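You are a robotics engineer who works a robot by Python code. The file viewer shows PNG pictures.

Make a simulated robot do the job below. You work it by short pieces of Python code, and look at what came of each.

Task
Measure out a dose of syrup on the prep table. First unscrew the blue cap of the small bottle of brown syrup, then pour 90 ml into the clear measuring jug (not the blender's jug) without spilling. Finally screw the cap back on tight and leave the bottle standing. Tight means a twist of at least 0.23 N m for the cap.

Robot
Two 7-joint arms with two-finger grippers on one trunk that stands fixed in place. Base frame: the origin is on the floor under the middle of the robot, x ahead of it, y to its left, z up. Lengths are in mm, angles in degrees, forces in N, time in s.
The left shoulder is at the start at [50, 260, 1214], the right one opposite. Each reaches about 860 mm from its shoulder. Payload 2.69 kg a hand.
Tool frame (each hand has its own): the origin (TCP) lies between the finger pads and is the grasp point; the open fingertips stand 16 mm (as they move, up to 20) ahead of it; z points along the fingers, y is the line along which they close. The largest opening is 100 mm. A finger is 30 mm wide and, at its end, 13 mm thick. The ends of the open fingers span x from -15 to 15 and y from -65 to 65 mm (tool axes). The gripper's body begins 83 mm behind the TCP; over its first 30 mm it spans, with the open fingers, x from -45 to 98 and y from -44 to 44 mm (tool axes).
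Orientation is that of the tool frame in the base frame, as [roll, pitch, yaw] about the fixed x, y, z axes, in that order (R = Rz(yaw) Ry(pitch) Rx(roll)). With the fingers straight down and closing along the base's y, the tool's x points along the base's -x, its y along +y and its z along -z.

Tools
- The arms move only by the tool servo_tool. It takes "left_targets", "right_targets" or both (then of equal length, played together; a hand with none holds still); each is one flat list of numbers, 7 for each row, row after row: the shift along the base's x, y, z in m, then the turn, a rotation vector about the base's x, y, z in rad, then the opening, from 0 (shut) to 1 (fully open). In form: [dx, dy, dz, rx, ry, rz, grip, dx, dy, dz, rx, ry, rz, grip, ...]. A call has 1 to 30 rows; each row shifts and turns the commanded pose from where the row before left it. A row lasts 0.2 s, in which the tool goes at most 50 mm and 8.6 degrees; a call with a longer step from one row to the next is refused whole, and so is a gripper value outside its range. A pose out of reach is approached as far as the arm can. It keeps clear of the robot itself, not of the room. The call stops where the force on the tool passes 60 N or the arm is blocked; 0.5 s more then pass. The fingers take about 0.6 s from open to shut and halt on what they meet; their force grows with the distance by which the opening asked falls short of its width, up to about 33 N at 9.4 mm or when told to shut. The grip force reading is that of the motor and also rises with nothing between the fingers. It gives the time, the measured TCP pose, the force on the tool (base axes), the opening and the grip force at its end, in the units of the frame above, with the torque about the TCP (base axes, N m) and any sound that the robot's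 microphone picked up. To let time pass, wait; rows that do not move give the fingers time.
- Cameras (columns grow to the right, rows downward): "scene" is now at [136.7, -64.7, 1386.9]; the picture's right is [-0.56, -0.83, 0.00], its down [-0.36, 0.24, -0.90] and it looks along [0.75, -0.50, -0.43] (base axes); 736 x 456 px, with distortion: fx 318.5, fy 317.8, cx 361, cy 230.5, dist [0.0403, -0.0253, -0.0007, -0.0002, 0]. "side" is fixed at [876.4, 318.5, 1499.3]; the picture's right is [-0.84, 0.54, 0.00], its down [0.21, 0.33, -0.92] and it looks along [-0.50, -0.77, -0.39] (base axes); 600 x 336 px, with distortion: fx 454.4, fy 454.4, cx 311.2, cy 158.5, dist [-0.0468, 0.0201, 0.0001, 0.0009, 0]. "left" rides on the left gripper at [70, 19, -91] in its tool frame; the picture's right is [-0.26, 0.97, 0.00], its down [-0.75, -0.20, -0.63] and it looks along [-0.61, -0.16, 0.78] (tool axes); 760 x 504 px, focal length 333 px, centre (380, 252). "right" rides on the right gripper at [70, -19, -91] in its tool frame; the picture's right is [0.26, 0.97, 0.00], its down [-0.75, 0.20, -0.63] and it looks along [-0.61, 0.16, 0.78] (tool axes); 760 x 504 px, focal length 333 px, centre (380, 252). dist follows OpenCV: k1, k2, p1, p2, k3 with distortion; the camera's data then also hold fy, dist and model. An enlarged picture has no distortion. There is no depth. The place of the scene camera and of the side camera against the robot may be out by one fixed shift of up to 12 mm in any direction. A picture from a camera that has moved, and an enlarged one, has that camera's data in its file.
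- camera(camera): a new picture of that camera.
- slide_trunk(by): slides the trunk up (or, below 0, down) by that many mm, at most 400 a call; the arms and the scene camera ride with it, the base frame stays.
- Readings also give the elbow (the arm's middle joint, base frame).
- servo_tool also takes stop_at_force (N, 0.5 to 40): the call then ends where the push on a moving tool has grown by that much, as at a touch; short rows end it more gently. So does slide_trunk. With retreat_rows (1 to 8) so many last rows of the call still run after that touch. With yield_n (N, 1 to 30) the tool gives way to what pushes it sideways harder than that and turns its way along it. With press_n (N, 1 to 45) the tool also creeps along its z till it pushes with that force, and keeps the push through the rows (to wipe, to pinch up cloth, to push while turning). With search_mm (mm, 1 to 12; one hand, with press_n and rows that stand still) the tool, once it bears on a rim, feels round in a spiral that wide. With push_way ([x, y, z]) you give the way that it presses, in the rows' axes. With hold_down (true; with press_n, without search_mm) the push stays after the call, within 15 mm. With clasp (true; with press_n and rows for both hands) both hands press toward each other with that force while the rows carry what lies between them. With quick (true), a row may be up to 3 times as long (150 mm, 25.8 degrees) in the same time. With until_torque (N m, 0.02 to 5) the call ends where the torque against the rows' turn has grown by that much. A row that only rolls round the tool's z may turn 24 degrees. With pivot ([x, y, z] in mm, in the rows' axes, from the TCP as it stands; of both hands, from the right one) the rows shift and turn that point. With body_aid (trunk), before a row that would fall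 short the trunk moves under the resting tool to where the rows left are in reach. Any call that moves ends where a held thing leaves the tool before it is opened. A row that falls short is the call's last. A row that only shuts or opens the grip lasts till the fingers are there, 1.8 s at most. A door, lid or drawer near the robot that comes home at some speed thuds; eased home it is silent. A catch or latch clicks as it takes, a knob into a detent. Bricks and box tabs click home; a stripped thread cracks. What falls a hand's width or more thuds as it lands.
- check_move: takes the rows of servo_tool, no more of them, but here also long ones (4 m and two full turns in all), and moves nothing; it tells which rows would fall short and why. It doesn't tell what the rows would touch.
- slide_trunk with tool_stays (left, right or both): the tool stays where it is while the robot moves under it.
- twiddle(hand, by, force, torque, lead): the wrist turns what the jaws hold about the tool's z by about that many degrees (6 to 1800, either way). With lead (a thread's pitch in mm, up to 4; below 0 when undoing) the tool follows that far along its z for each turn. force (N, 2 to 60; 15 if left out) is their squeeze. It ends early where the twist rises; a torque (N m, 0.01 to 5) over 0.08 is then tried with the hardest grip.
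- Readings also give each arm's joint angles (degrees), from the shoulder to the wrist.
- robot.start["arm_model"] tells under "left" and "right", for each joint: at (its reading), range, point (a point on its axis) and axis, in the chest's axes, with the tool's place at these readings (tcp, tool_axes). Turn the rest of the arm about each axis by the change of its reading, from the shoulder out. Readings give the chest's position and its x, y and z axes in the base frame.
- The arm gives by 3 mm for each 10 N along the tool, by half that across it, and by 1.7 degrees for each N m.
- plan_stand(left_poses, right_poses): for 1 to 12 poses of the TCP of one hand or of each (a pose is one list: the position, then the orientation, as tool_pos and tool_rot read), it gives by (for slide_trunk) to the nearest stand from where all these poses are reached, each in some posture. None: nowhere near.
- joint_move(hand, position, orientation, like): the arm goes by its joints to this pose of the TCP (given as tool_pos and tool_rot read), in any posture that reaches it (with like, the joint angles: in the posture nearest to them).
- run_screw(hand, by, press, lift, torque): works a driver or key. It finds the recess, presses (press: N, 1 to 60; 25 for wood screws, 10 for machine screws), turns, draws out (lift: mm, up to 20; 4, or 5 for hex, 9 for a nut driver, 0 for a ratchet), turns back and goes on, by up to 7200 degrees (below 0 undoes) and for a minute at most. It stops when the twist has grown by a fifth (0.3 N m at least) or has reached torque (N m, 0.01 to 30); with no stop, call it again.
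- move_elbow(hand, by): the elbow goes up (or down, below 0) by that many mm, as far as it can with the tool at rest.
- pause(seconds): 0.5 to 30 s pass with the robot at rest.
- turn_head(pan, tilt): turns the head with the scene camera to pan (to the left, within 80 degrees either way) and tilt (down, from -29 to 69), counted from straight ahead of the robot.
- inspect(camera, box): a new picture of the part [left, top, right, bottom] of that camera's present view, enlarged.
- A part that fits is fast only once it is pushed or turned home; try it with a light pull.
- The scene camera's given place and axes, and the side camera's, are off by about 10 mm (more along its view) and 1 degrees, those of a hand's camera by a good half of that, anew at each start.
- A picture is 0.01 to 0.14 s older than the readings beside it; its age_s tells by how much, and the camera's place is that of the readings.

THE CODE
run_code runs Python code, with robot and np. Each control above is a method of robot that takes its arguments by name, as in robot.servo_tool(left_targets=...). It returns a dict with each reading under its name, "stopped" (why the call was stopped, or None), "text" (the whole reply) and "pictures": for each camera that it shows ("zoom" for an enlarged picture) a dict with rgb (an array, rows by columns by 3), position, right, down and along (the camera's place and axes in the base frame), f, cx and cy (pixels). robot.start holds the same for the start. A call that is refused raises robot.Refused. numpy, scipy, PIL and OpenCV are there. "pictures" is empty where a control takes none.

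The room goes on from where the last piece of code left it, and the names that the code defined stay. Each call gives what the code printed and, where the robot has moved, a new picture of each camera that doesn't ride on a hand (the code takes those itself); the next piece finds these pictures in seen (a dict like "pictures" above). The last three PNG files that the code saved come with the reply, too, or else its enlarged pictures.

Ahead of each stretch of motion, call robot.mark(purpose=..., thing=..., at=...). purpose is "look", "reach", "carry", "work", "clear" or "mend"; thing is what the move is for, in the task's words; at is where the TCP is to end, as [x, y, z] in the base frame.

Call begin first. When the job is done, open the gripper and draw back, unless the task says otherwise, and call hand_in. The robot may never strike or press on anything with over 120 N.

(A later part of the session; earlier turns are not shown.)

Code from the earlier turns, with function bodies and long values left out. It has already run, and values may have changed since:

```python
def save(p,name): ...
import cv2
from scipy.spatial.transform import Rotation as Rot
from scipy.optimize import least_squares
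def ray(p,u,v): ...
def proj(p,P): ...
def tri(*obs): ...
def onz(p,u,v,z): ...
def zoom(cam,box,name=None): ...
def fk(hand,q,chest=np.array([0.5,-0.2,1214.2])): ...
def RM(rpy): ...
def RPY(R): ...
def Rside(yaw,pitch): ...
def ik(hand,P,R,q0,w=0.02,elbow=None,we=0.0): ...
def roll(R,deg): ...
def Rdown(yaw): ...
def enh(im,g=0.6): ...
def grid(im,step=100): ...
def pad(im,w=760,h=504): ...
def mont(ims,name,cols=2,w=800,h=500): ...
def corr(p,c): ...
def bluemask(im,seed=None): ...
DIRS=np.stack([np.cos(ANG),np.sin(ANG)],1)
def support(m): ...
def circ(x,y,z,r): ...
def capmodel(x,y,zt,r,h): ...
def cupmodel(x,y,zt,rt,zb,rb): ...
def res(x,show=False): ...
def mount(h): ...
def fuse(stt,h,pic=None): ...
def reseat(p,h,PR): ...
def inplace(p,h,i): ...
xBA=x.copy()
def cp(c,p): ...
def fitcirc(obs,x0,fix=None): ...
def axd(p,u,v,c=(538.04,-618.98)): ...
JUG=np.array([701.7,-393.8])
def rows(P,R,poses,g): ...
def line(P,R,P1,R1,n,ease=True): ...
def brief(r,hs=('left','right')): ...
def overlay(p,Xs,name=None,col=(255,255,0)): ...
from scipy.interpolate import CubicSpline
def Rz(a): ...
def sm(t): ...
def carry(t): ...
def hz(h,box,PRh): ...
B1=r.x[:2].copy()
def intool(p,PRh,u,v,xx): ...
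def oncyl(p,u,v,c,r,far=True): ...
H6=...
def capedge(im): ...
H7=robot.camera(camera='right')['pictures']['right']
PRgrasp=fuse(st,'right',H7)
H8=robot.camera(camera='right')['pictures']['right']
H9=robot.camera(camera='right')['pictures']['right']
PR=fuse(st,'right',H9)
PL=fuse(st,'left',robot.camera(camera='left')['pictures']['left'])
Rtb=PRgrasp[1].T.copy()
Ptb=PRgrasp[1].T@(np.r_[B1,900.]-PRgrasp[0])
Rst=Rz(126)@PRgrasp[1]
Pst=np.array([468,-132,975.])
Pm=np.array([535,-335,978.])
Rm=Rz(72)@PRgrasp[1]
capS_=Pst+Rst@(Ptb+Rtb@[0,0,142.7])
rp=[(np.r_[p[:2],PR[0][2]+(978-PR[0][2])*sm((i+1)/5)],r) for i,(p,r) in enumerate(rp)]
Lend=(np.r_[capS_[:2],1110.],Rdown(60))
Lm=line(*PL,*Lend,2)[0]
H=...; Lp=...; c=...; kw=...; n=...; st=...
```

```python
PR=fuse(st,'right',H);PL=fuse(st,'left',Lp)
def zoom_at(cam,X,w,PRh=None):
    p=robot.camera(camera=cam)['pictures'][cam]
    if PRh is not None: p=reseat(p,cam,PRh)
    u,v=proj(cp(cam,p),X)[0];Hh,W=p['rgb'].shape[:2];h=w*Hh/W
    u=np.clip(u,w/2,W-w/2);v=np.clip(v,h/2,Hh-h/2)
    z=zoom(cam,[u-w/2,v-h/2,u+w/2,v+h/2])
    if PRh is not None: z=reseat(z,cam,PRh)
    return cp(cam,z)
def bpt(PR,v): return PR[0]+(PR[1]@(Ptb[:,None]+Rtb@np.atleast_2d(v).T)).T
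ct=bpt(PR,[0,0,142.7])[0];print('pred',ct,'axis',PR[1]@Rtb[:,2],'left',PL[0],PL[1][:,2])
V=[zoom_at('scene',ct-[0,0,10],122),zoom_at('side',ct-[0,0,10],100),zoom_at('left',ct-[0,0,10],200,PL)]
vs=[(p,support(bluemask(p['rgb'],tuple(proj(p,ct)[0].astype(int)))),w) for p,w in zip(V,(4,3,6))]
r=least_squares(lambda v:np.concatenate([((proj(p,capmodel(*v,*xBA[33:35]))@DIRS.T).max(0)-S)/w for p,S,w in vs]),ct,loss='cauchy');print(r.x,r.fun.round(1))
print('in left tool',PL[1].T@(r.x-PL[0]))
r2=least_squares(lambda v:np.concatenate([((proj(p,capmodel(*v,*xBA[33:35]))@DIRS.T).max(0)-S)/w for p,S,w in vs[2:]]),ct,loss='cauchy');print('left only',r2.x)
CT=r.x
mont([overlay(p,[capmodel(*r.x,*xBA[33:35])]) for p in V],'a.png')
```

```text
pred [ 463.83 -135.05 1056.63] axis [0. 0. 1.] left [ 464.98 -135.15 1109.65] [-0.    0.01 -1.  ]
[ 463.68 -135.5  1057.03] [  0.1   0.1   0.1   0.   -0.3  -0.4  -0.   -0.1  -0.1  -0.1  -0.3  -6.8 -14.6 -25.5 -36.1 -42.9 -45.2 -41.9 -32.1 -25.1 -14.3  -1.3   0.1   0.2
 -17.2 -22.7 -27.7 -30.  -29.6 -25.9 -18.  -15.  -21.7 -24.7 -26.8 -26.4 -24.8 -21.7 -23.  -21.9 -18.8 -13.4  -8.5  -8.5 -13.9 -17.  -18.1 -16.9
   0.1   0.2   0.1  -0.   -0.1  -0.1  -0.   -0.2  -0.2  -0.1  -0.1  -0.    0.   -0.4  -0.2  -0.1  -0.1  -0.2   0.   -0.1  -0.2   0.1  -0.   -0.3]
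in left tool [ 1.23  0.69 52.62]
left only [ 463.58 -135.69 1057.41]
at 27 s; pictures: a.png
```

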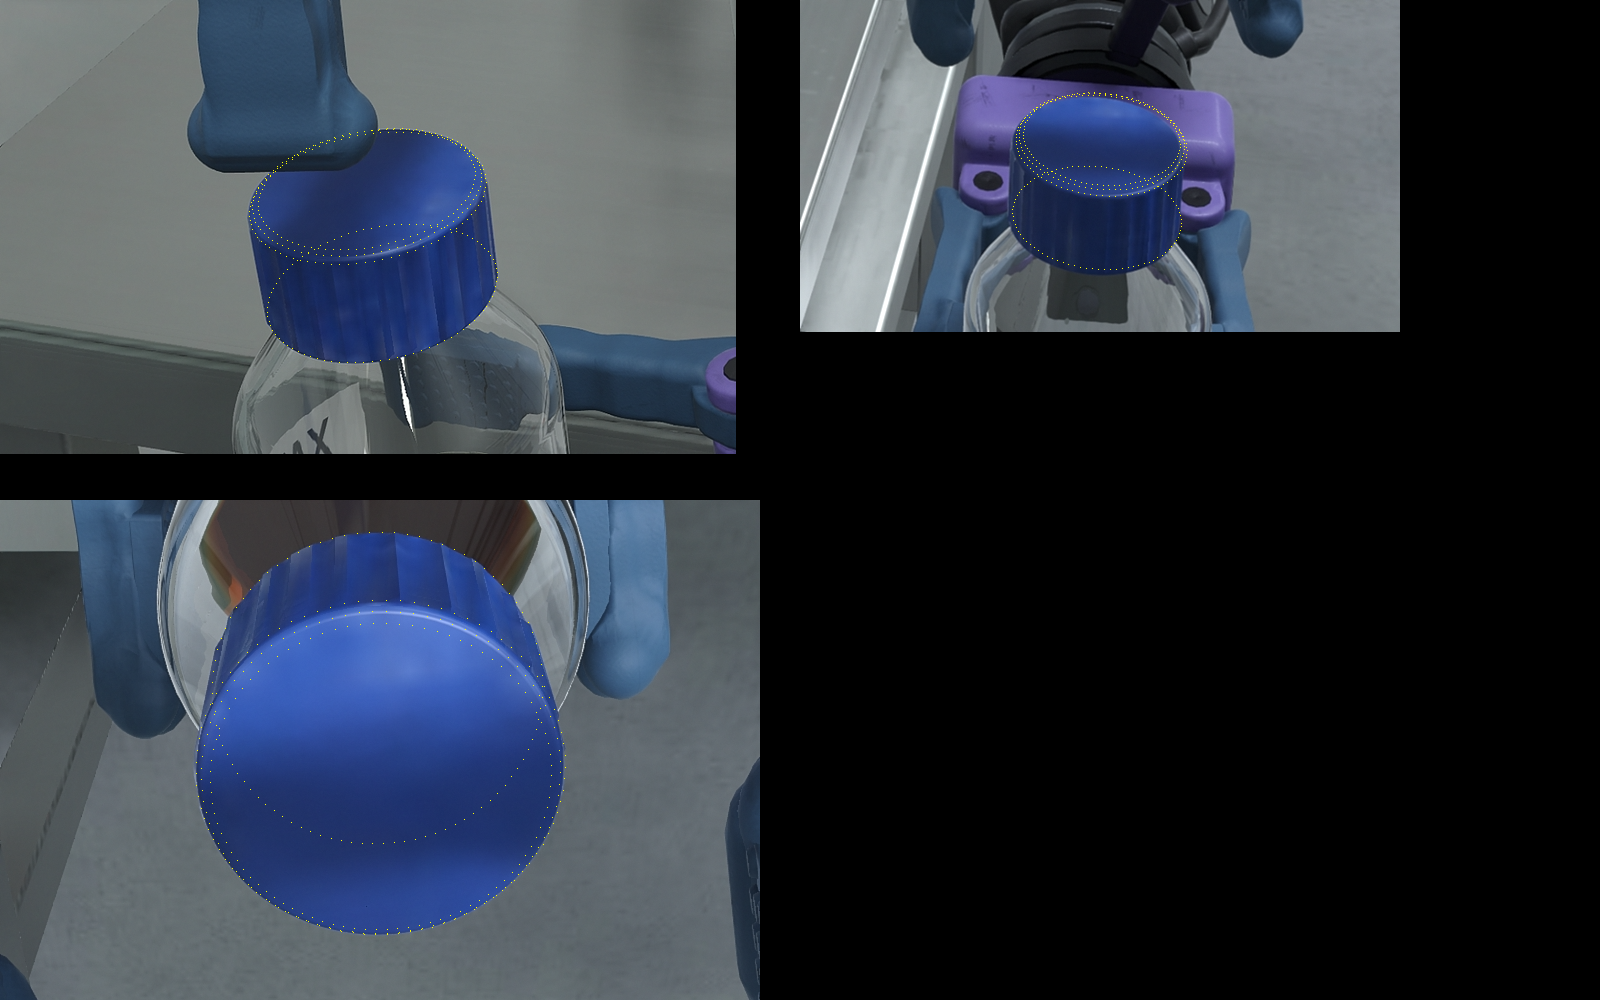

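```python
Lg=(CT+[0,0,-8.],Rdown(60))
rr=rows(*PL,line(*PL,*Lg,7),[0.68,0.66,0.64,0.62,0.6,0.6,0.6])
c=robot.check_move(left_targets=rr);print(c['text'])
print(robot.check_move(left_targets=rr+[0,0,0,0,0,float(np.radians(15)),0.47]*15)['text'])
if c['text'].startswith('every row'):
    robot.mark(purpose='reach',thing='blue cap',at=[float(v) for v in Lg[0].round()])
    st=robot.servo_tool(left_targets=rr);brief(st)
def look():
    global H,Lp,PR,PL
    H=robot.camera(camera='right')['pictures']['right'];Lp=robot.camera(camera='left')['pictures']['left']
    PR=fuse(st,'right',H);PL=fuse(st,'left',Lp)
def capfit_left(guess):
    p=zoom_at('left',guess-[0,0,10],330,PL);S=support(bluemask(p['rgb'],tuple(proj(p,guess)[0].astype(int))))
    r=least_squares(lambda v:((proj(p,capmodel(*v,*xBA[33:35]))@DIRS.T).max(0)-S)/3,guess,loss='cauchy')
    return r.x,p,np.abs(r.fun).max()
look();X,p,e=capfit_left(CT);print(X,e,'in tool',PL[1].T@(X-PL[0]),PL[1][:,2])
mont([overlay(p,[capmodel(*X,*xBA[33:35])]),zoom_at('side',CT-[0,0,10],100)['rgb']],'a.png')
```

```text
every row is in reach
every row is in reach
t 28.6 stopped None chest [-0.2, 0.6, 1109.2]
left tool_pos=[463.4, -136.4, 1050.2] tool_rot=[-179.9, 0.1, -119.7] force=[0.5, 0.2, 0.1] torque=[-0.01, 0.01, 0.01] finger_gap=59.8 grip_force=0.1 joint angles=[119.8, -15.3, -106.3, 57.5, -53.0, 86.7, -52.2] elbow=[326.0, 152.1, 1262.0]
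right tool_pos=[467.2, -132.9, 974.3] tool_rot=[-175.6, -87.0, 45.4] force=[0.8, 0.0, -4.5] torque=[0.02, -0.03, 0.01] finger_gap=70.7 grip_force=32.5 joint angles=[-55.9, 136.5, 19.8, 129.8, -66.1, -51.1, -20.6] elbow=[262.8, -479.4, 1231.5]
>> left joints allow a turn about the tool's z of: [120.0, -140.0]
[ 463.77 -136.98 1058.46] 94.02238591833162 in tool [ 0.64 -1.58 -9.01] [ 0. -0. -1.]
at 29 s; pictures: scene, side, a.png
```

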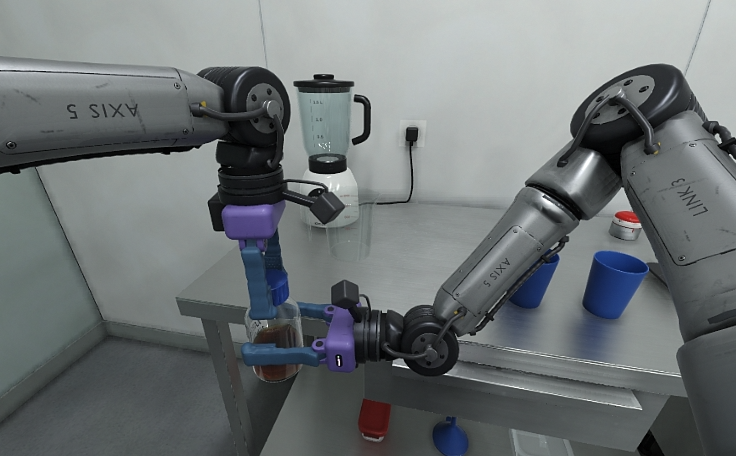

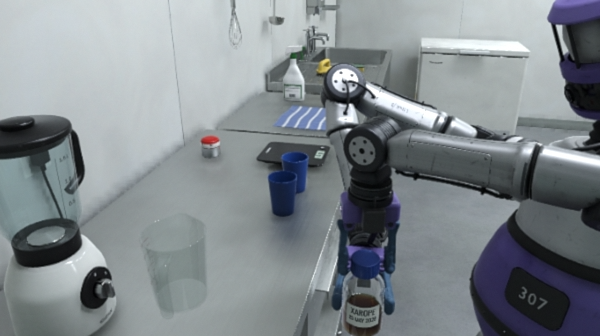

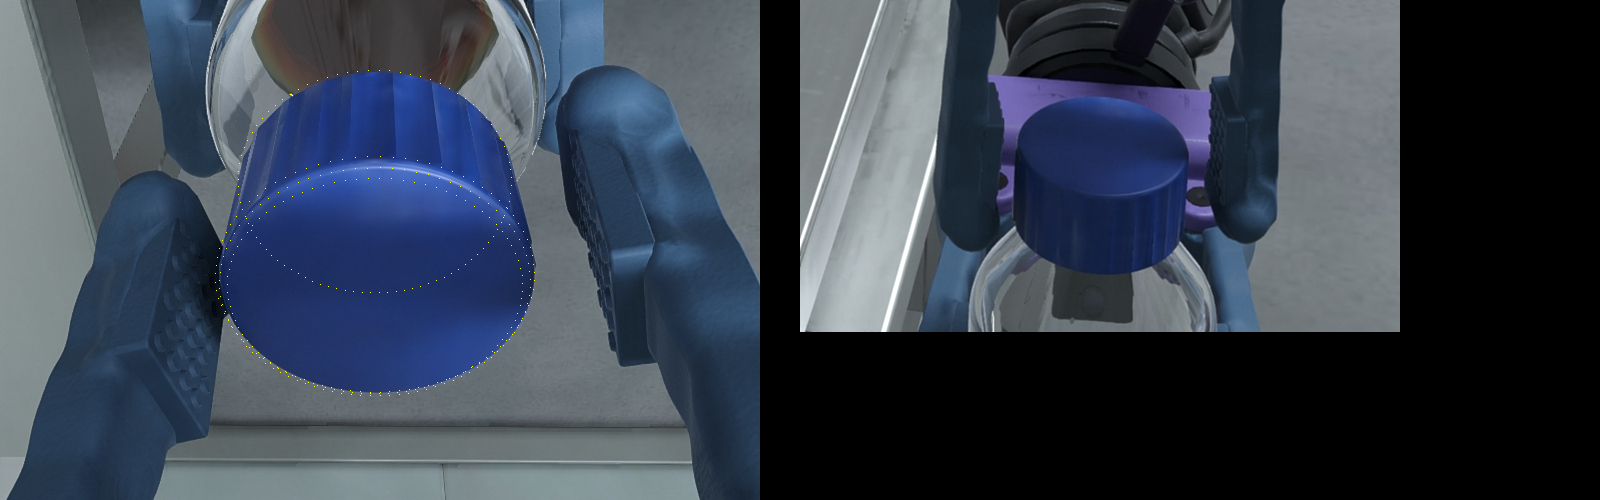

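```python
from scipy.ndimage import map_coordinates, gaussian_filter1d
from scipy.spatial import ConvexHull
def hulldist(uv,pts):
    eq=ConvexHull(uv).equations;return (pts@eq[:,:2].T+eq[:,2]).max(1)
def edgepts(p,X,w=10):
    uv=proj(p,X);h=ConvexHull(uv);q=uv[h.vertices];q=np.vstack([q,q[:1]])
    sl=np.r_[0,np.cumsum(np.linalg.norm(np.diff(q,axis=0),axis=1))];ss=np.linspace(0,sl[-1],100,endpoint=False)
    c=np.stack([np.interp(ss,sl,q[:,0]),np.interp(ss,sl,q[:,1])],1);tg=np.roll(c,-1,0)-np.roll(c,1,0);nr=np.stack([tg[:,1],-tg[:,0]],1);nr/=np.linalg.norm(nr,axis=1)[:,None]
    f=cv2.GaussianBlur(p['rgb'],(0,0),1).astype(float);o=[];ts=np.arange(-w,w+.1,.25)
    for a,n_ in zip(c,nr):
        xy=a+ts[:,None]*n_
        if xy.min()<0 or xy[:,0].max()>f.shape[1]-1 or xy[:,1].max()>f.shape[0]-1: continue
        pr=np.stack([map_coordinates(f[...,k],[xy[:,1],xy[:,0]],order=1) for k in range(3)],1)
        g=np.linalg.norm(gaussian_filter1d(pr,2,axis=0,order=1),axis=1);i=np.argmax(g)
        if g[i]>1.5: o.append(xy[i])
    return np.array(o)
def capfit(ps,guess,zfix=None,w=10):
    E=[edgepts(p,capmodel(*guess,*xBA[33:35]),w) for p in ps]
    def f(v):
        e=[hulldist(proj(p,capmodel(*v,*xBA[33:35])),q) for p,q in zip(ps,E)]
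        if zfix is not None: e.append(np.full(100,(v[2]-zfix)*1.0))
        return np.concatenate(e)
    r=least_squares(f,guess,loss='soft_l1');return r.x,np.median(np.abs(r.fun))
for zf in (None,1057.2):
    X2,e=capfit([p],X,zf);print(X2,e,PL[1].T@(X2-PL[0]))
print(bpt(PR,[0,0,142.7]),PL[0])
```

```text
[ 464.1  -136.14 1057.22] 0.5464248631326711 [-0.26 -1.45 -7.77]
[ 464.11 -136.13 1057.21] 0.013975148828876627 [-0.27 -1.45 -7.76]
[[ 463.9  -135.47 1056.87]] [ 462.74 -135.66 1049.45]
at 29 s; pictures: none, as the robot has not moved
```

```python
d=PL[1]@np.array([-0.3,-1.3,0])/1000
st=robot.servo_tool(left_targets=[*d,0,0,0,0.52, 0,0,0,0,0,0,0.0]);brief(st)
look();print(capedge(H['rgb']));Hbefore=H;PLtight=PL;PRtight=PR
robot.mark(purpose='work',thing='blue cap',at=[464,-136,1050])
st=robot.servo_tool(left_targets=sum([[0,0,float(a/360*0.003),0,0,float(np.radians(a)),0] for a in (3,4,5,6,8,10,10,8,6)],[]),until_torque=0.85);brief(st)
look();print(capedge(H['rgb']))
mont([Hbefore['rgb'],H['rgb'],Lp['rgb']],'a.png')
```

```text
t 29.9 stopped None chest [-0.2, 0.6, 1109.2]
left tool_pos=[464.2, -137.4, 1048.8] tool_rot=[-179.9, -0.5, -119.7] force=[0.2, 0.7, 1.1] torque=[-0.01, -0.05, 0.01] finger_gap=46.2 grip_force=32.6 joint angles=[119.4, -15.3, -106.2, 57.0, -52.9, 86.7, -52.5] elbow=[327.1, 152.4, 1255.4]
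right tool_pos=[467.5, -132.9, 974.0] tool_rot=[-176.8, -87.0, 46.6] force=[0.8, -0.4, -5.2] torque=[0.07, 0.11, -0.02] finger_gap=70.7 grip_force=32.6 joint angles=[-56.0, 136.5, 19.8, 129.7, -66.1, -51.1, -20.6] elbow=[262.8, -479.4, 1231.5]
>> left joints allow a turn about the tool's z of: [120.0, -140.0]
[39.1, 68.2, 88.4, 92.9]
t 32.5 stopped None chest [1.3, 0.2, 1109.0]
left tool_pos=[464.8, -136.5, 1049.2] tool_rot=[-179.9, -0.5, -59.8] force=[0.6, 0.5, 0.4] torque=[0.01, -0.08, 0.0] finger_gap=46.2 grip_force=33.3 joint angles=[124.2, -16.9, -113.7, 57.3, -44.4, 82.9, 4.4] elbow=[310.4, 146.3, 1277.8]
right tool_pos=[467.4, -132.8, 974.0] tool_rot=[178.5, -87.0, 51.4] force=[-0.7, 1.2, -5.5] torque=[0.0, 0.04, -0.02] finger_gap=70.7 grip_force=32.1 joint angles=[-55.9, 136.5, 19.8, 129.7, -66.2, -51.0, -20.8] elbow=[262.8, -479.4, 1231.5]
>> left joints allow a turn about the tool's z of: [180.0, -70.0]
[43.4, 68.7, 65.1, 50.8]
at 32 s; pictures: scene, side, a.png
```

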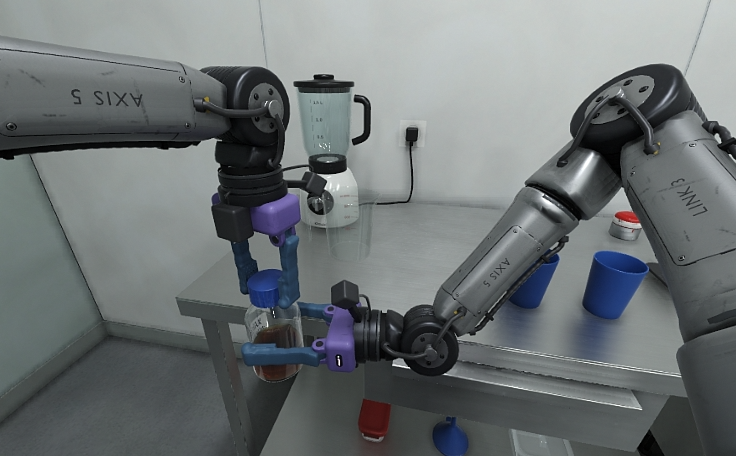

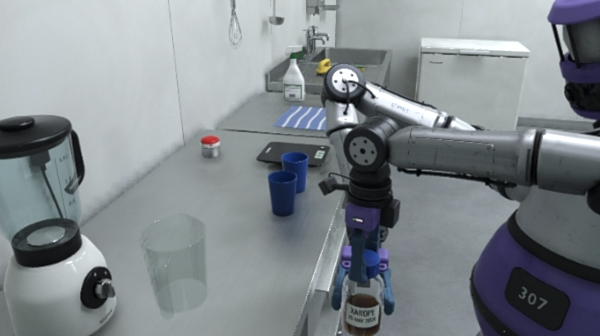

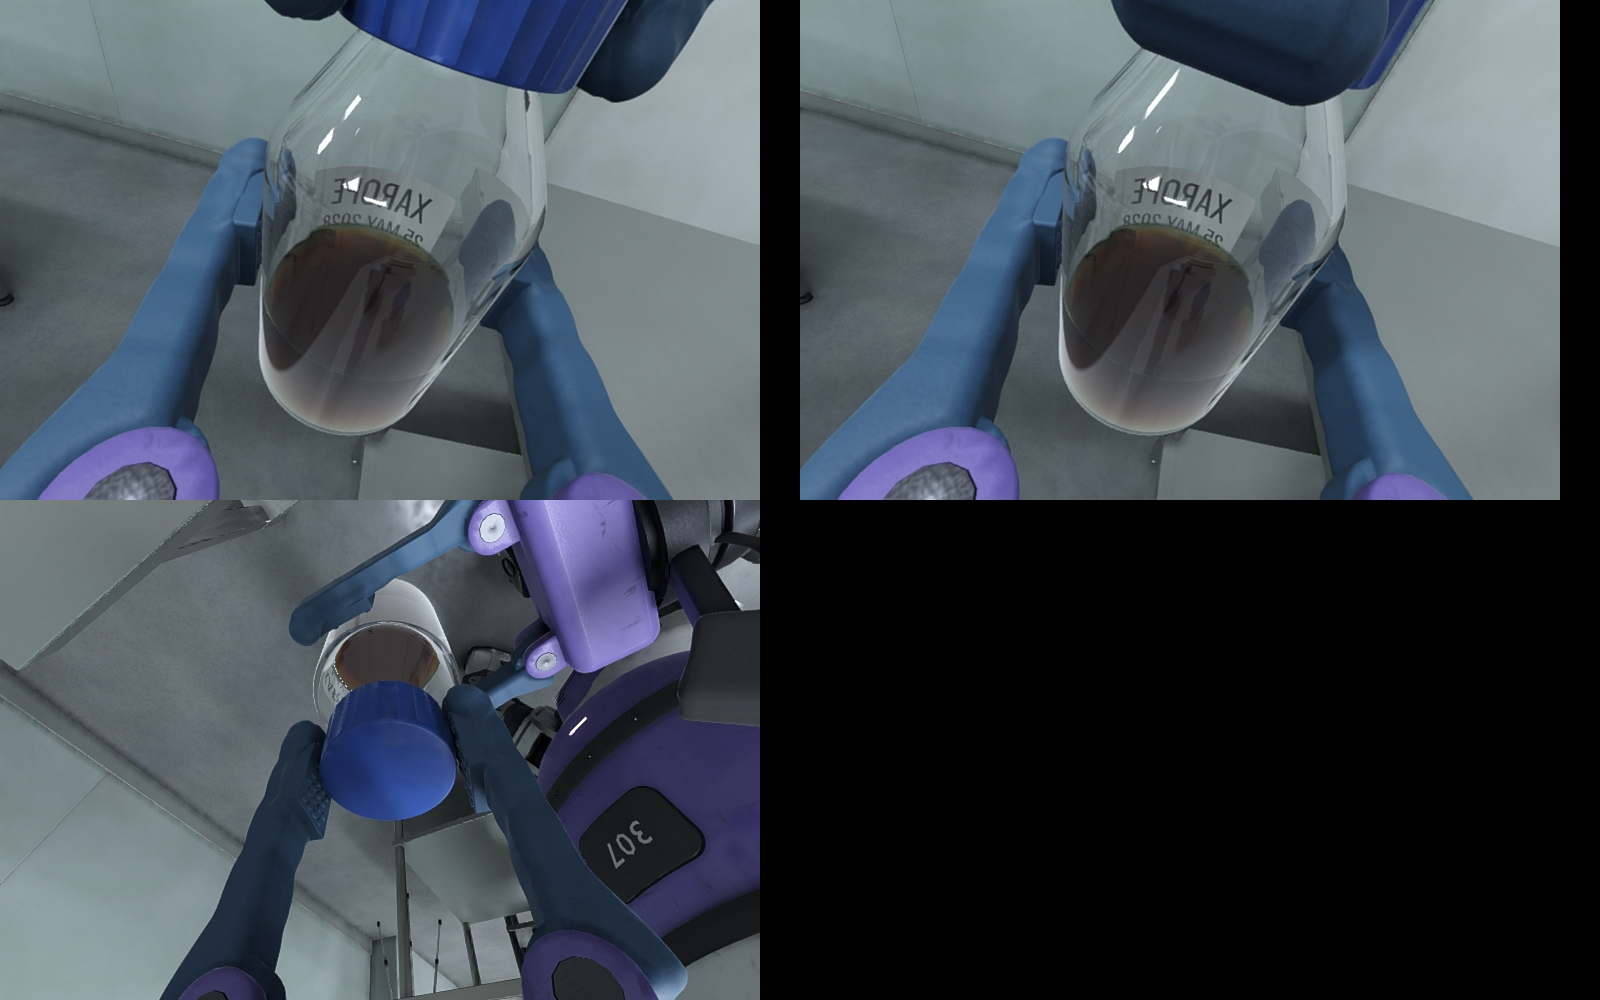

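```python
st=robot.twiddle(hand='left',by=-720,force=20,lead=-3,torque=0.6);brief(st)
look();print(capedge(H['rgb']))
ct=bpt(PR,[0,0,142.7])[0]
mont([H['rgb'],Lp['rgb'],zoom_at('scene',ct-[0,0,10],122)['rgb'],zoom_at('side',ct-[0,0,10],100)['rgb']],'a.png')
print(ct,PL[0])
```

```text
t 48.9 stopped it has come off its thread and is still held chest [1.4, 0.1, 1109.0]
left tool_pos=[463.7, -134.9, 1058.0] tool_rot=[-179.7, -0.2, 0.1] force=[-0.1, 0.6, -0.3] torque=[-0.02, -0.01, -0.01] finger_gap=46.2 grip_force=32.8 joint angles=[119.5, -15.5, -104.5, 56.1, -54.5, 88.9, 67.6] elbow=[325.7, 153.2, 1257.9]
right tool_pos=[467.5, -132.6, 974.1] tool_rot=[179.8, -86.9, 50.1] force=[-0.7, -0.1, -4.1] torque=[0.07, -0.03, 0.03] finger_gap=70.7 grip_force=33.1 joint angles=[-56.0, 136.5, 19.8, 129.7, -66.1, -51.0, -20.8] elbow=[262.8, -479.4, 1231.5]
>> fingers rolled: -420.0
>> strokes: 3
>> stopped: it has come off its thread and is still held
[0.0, 0.0, 0.0, 4.8]
[ 464.97 -135.33 1056.57] [ 464.31 -135.28 1058.19]
at 49 s; pictures: scene, side, a.png
```

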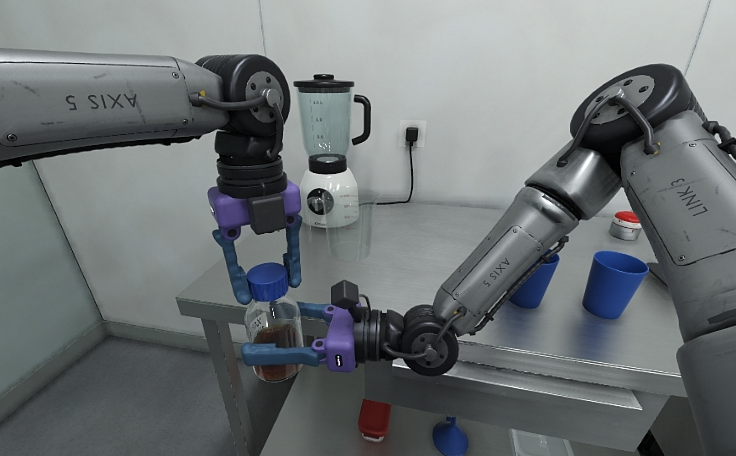

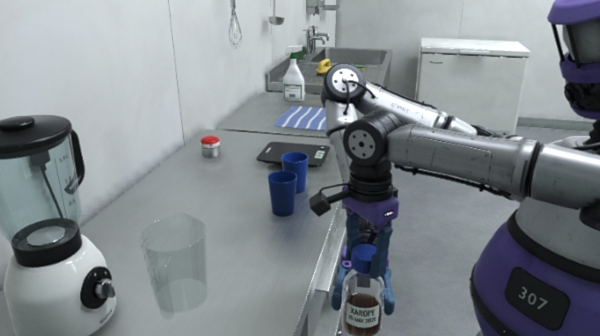

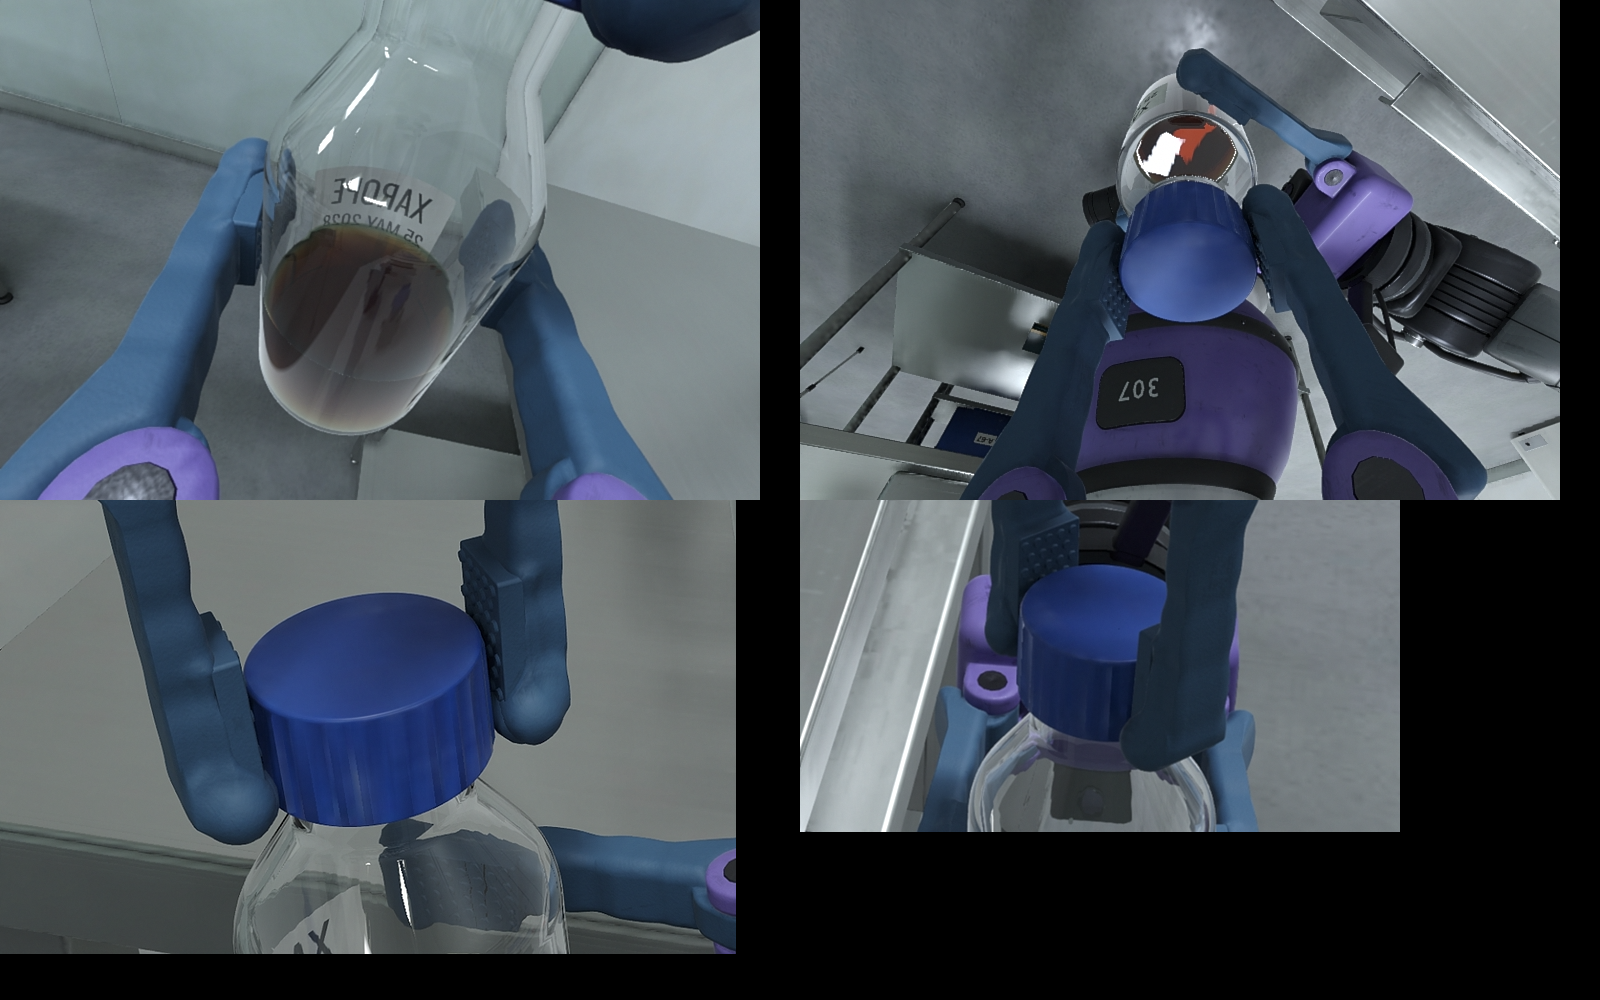

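```python
PLoff,PRoff=PL,PR;Hoff,Loff=H,Lp
robot.mark(purpose='carry',thing='blue cap',at=[464,-135,1098])
st=robot.servo_tool(left_targets=rows(*PL,line(*PL,PL[0]+[0,0,40],PL[1],7),0));brief(st)
look();PLup,PRup,Lup=PL,PR,Lp
ct=bpt(PR,[0,0,140])[0]
Vn=[zoom_at('scene',ct-[0,0,10],122),zoom_at('side',ct-[0,0,10],100),zoom_at('left',ct,250,PL),zoom_at('scene',ct-[0,0,90],160)]
mont([overlay(p,[bpt(PR,circ(0,0,140,20))]) for p in Vn],'a.png')
```

```text
t 50.7 stopped None chest [1.4, 0.2, 1109.0]
left tool_pos=[464.9, -135.9, 1097.9] tool_rot=[-179.8, -0.2, 0.1] force=[0.0, -0.3, -1.0] torque=[-0.01, 0.01, 0.0] finger_gap=46.2 grip_force=32.8 joint angles=[122.0, -16.7, -102.4, 50.7, -53.2, 93.8, 65.4] elbow=[316.1, 145.0, 1270.3]
right tool_pos=[467.5, -132.6, 974.1] tool_rot=[179.7, -86.9, 50.2] force=[-0.2, 0.3, -4.6] torque=[0.01, 0.02, 0.01] finger_gap=70.7 grip_force=32.7 joint angles=[-56.0, 136.5, 19.8, 129.7, -66.1, -51.0, -20.8] elbow=[262.8, -479.4, 1231.5]
>> left joints allow a turn about the tool's z of: [240.0, -110.0]
at 51 s; pictures: scene, side, a.png
```

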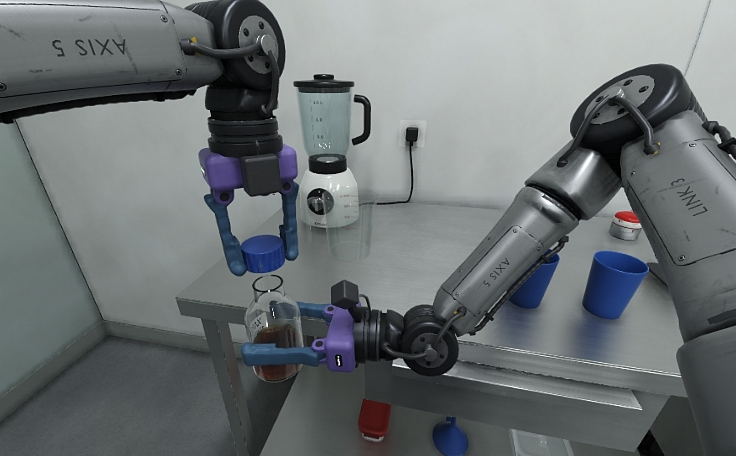

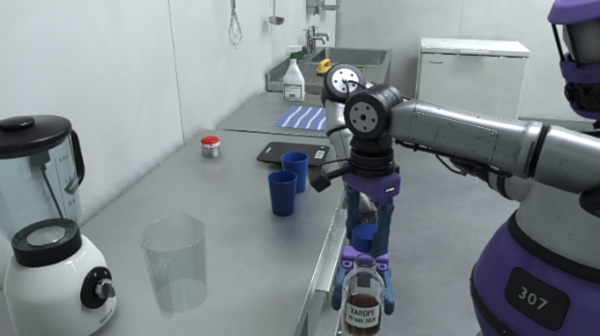

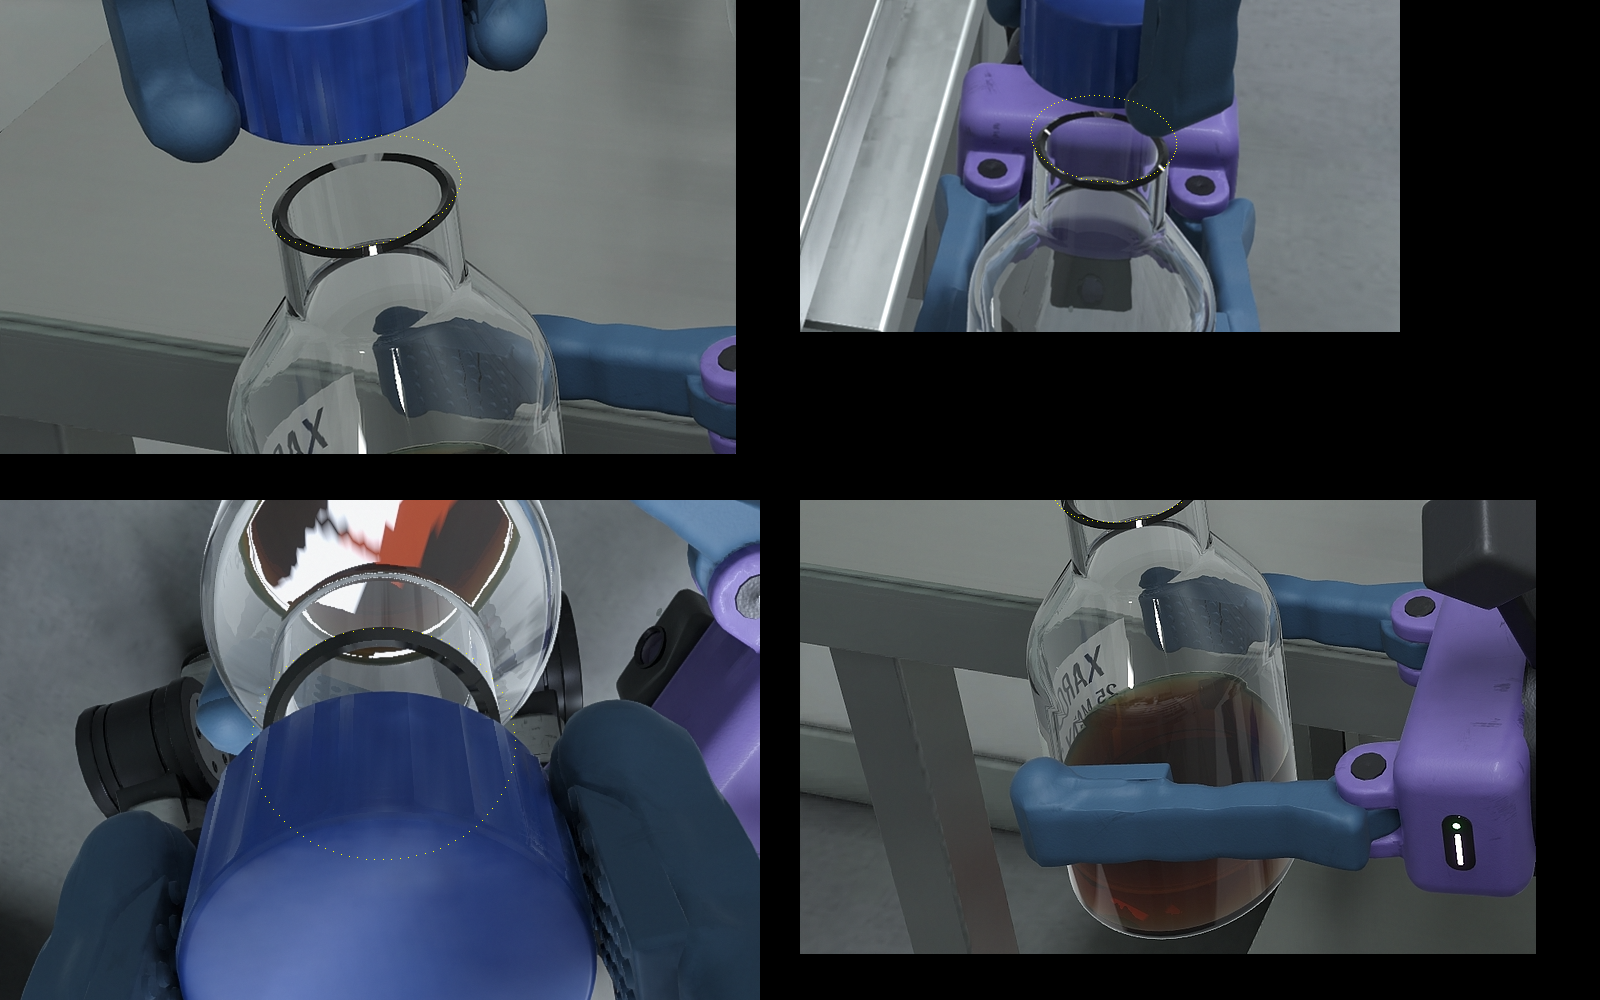

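```python
v,e=fitcirc([(Vn[0],[(272,220),(300,178),(385,153),(445,172),(457,192),(420,239),(340,257),(290,246)]),(Vn[1],[(236,150),(300,113),(305,191),(368,157)]),(Vn[2],[(383,128),(300,164),(470,165),(264,218),(500,217)])],[464,-135,1051,18.5]);print(v,e,bpt(PR,[0,0,137]))
MOUTHup=v
prof_z=[5.5,88,95,102,109,116,137];prof_r=[32.5,32.5,31.5,27.5,21.5,16,16]
zz=np.arange(5.75,137,0.5);rr_=np.interp(zz,prof_z,prof_r)
def keep(th,zw=137):
    th=np.radians(th);lev=max(137*np.cos(th),zw*np.cos(th))-16*np.sin(th)
    a=np.clip((zz*np.cos(th)-lev)/np.sin(th)/rr_,-1,1)
    return float((rr_**2*(np.arccos(a)-a*np.sqrt(1-a*a))).sum()*0.5/1000)
print([(t,round(keep(t)),round(keep(t,116))) for t in range(74,100,2)])
YP=-10.;fw=Rz(YP)[:,0];lf=Rz(YP)[:,1]
Rup=Rz(YP+76.2)@PRgrasp[1]
LIPt=Ptb+Rtb@[0,0,137]+Rup.T@lf*17   # lip in the tool frame
def box(x,y,z,n=6): return np.stack(np.meshgrid(np.linspace(*x,n),np.linspace(*y,n),np.linspace(*z,n*3)),-1).reshape(-1,3)
cloud=np.vstack([(Ptb[:,None]+Rtb@circ(0,0,z,np.interp(z,prof_z,prof_r)+2.7)[::3].T).T for z in range(0,138,4)]+[box((-15,15),(-52,52),(-83,20)),box((-45,98),(-44,44),(-113,-80)),box((-45,45),(-45,45),(-250,-113))])
def clear(P,R):
    X=P+cloud@R.T;d=X[:,:2]-JUG;ang=np.degrees(np.arctan2(d[:,1],d[:,0]))
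    rad=61+14*np.exp(-((ang+116)/25)**2)+42*np.exp(-((ang-59)/15)**2)
    a=np.linalg.norm(d,axis=1)-rad;b=X[:,2]-1046
    return float(np.where((a>0)&(b>0),np.hypot(a,b),np.maximum(a,b)).min())
def pourpose(th):
    R=Rot.from_rotvec(-fw*np.radians(th)).as_matrix()@Rup
    r=np.interp(th,[60,70,80,100],[30,20,16,16]);h=np.interp(th,[60,70,80,90,100],[66,58,49,40,32])
    return np.r_[JUG,1045+h]-lf*r-R@LIPt,R
for t in (60,70,80,85,90,95,100): print(t,pourpose(t)[0],round(clear(*pourpose(t)),1))
Pe,Re=pourpose(70)
cs=CubicSpline([0,0.2,0.45,0.75,1],[PR[0],[500,-222,985],[552,-365,1030],[632,-478,1072],Pe],bc_type='natural')
def topour(u):
    yw=50+(YP-50)*min(1,u/0.9)**1.0;th=70*np.clip((u-0.4)/0.6,0,1)**1.5
    return cs(u),Rz(yw-YP)@Rot.from_rotvec(-fw*np.radians(th)).as_matrix()@Rup
n=28;rp=[topour(sm(i/n)) for i in range(1,n+1)]
print([round(clear(*q)) for q in rp])
Lc=PL[0]+np.vstack([box((-24,24),(-40,40),(-83,20)),box((-45,98),(-44,44),(-113,-80))])@PL[1].T
from scipy.spatial import cKDTree
tr=cKDTree(Lc);print([round(tr.query(q[0]+cloud@q[1].T)[0].min()) for q in rp])
rr=rows(*PR,rp,0);A=np.array(rr).reshape(-1,7);print(np.degrees(np.linalg.norm(A[:,3:6],axis=1)).max(),1000*np.linalg.norm(A[:,:3],axis=1).max())
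print(robot.check_move(right_targets=rr+rows(*rp[-1],[pourpose(85),pourpose(100)],0))['text'])
```

```text
[ 465.21 -135.35 1049.92   18.27] [-0.1  0.2  0.5  0.2  0.6  0.5 -0.3 -0.1 -0.1 -1.   0.6  0.  -0.2 -0.8 -0.5  0.2 -0. ] [[ 464.98 -135.31 1050.84]]
[(74, 212, 212), (76, 193, 193), (78, 174, 174), (80, 155, 155), (82, 136, 136), (84, 117, 117), (86, 99, 99), (88, 81, 81), (90, 64, 64), (92, 49, 53), (94, 34, 42), (96, 22, 32), (98, 13, 24)]
60 [ 688.06 -497.99 1087.63] 1.5
70 [ 689.29 -491.01 1093.  ] 1.5
80 [ 689.88 -487.62 1097.68] 3.2
85 [ 689.99 -487.01 1100.  ] 3.7
90 [ 690.2  -485.82 1102.25] 5.5
95 [ 690.51 -484.05 1104.86] 8.4
100 [ 690.92 -481.72 1107.29] 9.3
[233, 229, 223, 214, 203, 188, 170, 150, 127, 104, 82, 64, 53, 44, 33, 25, 18, 6, -3, -6, -5, -2, -1, -1, 1, 2, 2, 1]
[25, 27, 27, 26, 25, 24, 23, 35, 57, 80, 96, 121, 150, 177, 199, 207, 212, 213, 211, 206, 202, 198, 198, 200, 203, 203, 204, 204]
7.024157358044552 34.166114295200536
every row is in reach
at 51 s; pictures: scene, side
```

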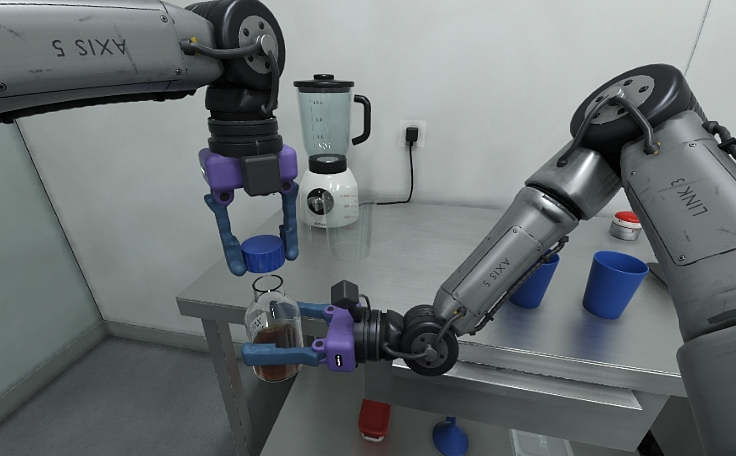

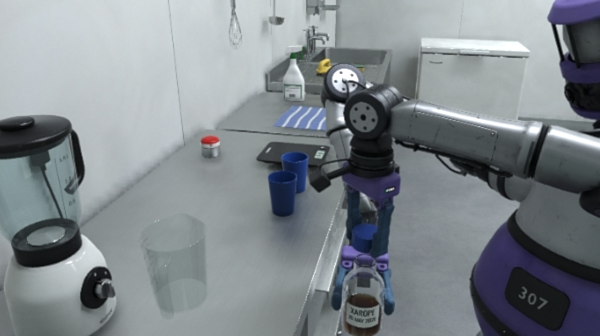

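```python
YP=-6.;fw=Rz(YP)[:,0];lf=Rz(YP)[:,1]
Rup=Rz(YP+76.2)@PRgrasp[1]
def pourpose(th):
    R=Rot.from_rotvec(-fw*np.radians(th)).as_matrix()@Rup
    r=np.interp(th,[60,70,80,100],[30,22,18,17]);h=np.interp(th,[60,70,80,90,100],[74,65,54,43,33])
    return np.r_[JUG,1045+h]-lf*r-R@LIPt,R
for t in (60,70,80,85,90,95,100): print(t,pourpose(t)[0],round(clear(*pourpose(t)),1))
TH0=68
cs=CubicSpline([0,0.2,0.45,0.75,1],[PR[0],[497,-225,985],[545,-370,1040],[628,-492,1095],pourpose(TH0)[0]],bc_type='natural')
def topour(u):
    yw=50+(YP-50)*min(1,u/0.9)**1.0;th=TH0*np.clip((u-0.4)/0.6,0,1)**1.5
    return cs(u),Rz(yw-YP)@Rot.from_rotvec(-fw*np.radians(th)).as_matrix()@Rup
n=29;rp=[topour(sm(i/n)) for i in range(1,n+1)]
cl=[round(clear(*q)) for q in rp];print(cl)
rr=rows(*PR,rp,0)
c=robot.check_move(right_targets=rr+rows(*rp[-1],[pourpose(100)],0));print(c['text'])
if c['text'].startswith('every row') and min(cl)>=8:
    robot.mark(purpose='carry',thing='small bottle of brown syrup',at=[float(v) for v in rp[-1][0].round()])
    st=robot.servo_tool(right_targets=rr);brief(st)
    look();print(PR[0],rp[-1][0],'lip',PR[0]+PR[1]@LIPt,'tilt',np.degrees(np.arccos((PR[1]@Rtb[:,2])[2])))
    J3=np.r_[JUG,915.]
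    E0=[zoom_at('scene',J3,122),zoom_at('side',J3,100)]
    tops=[zoom_at('scene',np.r_[JUG,1060.]-lf*40,160),zoom_at('side',np.r_[JUG,1060.]-lf*40,180)]
    mont([p['rgb'] for p in E0]+[overlay(p,[circ(*JUG,1045,60),bpt(PR,circ(0,0,136.5,18.3))]) for p in tops],'a.png');save(H,'b.png')
```

```text
60 [ 695.36 -498.69 1095.63] 7.5
70 [ 695.89 -493.63 1100.  ] 8.7
80 [ 696.25 -490.2  1102.68] 8.3
85 [ 696.34 -489.34 1104.  ] 8.2
90 [ 696.49 -487.89 1105.25] 9.4
95 [ 696.71 -485.85 1106.86] 11.5
100 [ 696.98 -483.25 1108.29] 9.4
[233, 229, 224, 216, 205, 191, 174, 156, 135, 114, 93, 75, 62, 57, 46, 38, 34, 28, 20, 14, 12, 14, 14, 13, 12, 10, 9, 9, 9]
every row is in reach
t 56.8 stopped None chest [1.4, -0.3, 1109.4]
left tool_pos=[464.8, -136.4, 1097.5] tool_rot=[-179.7, -0.2, 0.1] force=[-1.0, 0.0, -0.3] torque=[0.04, 0.01, 0.03] finger_gap=46.2 grip_force=32.6 joint angles=[122.0, -16.7, -102.5, 50.8, -53.2, 93.8, 65.4] elbow=[314.2, 147.7, 1268.7]
right tool_pos=[693.4, -494.6, 1099.7] tool_rot=[91.2, -22.3, 80.9] force=[0.2, -0.2, -3.7] torque=[0.03, -0.01, -0.03] finger_gap=70.7 grip_force=32.2 joint angles=[-40.7, 138.6, 5.8, 90.5, -21.3, -38.4, -86.6] elbow=[229.7, -477.3, 1286.5]
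>> right joints allow a turn about the tool's z of: [310.0, -90.0]
[ 694.53 -494.82 1099.27] [ 695.76 -494.83 1099.09] lip [ 697.92 -417.27 1112.1 ] tilt 67.91302989980343
at 57 s; pictures: scene, side, a.png, b.png
```

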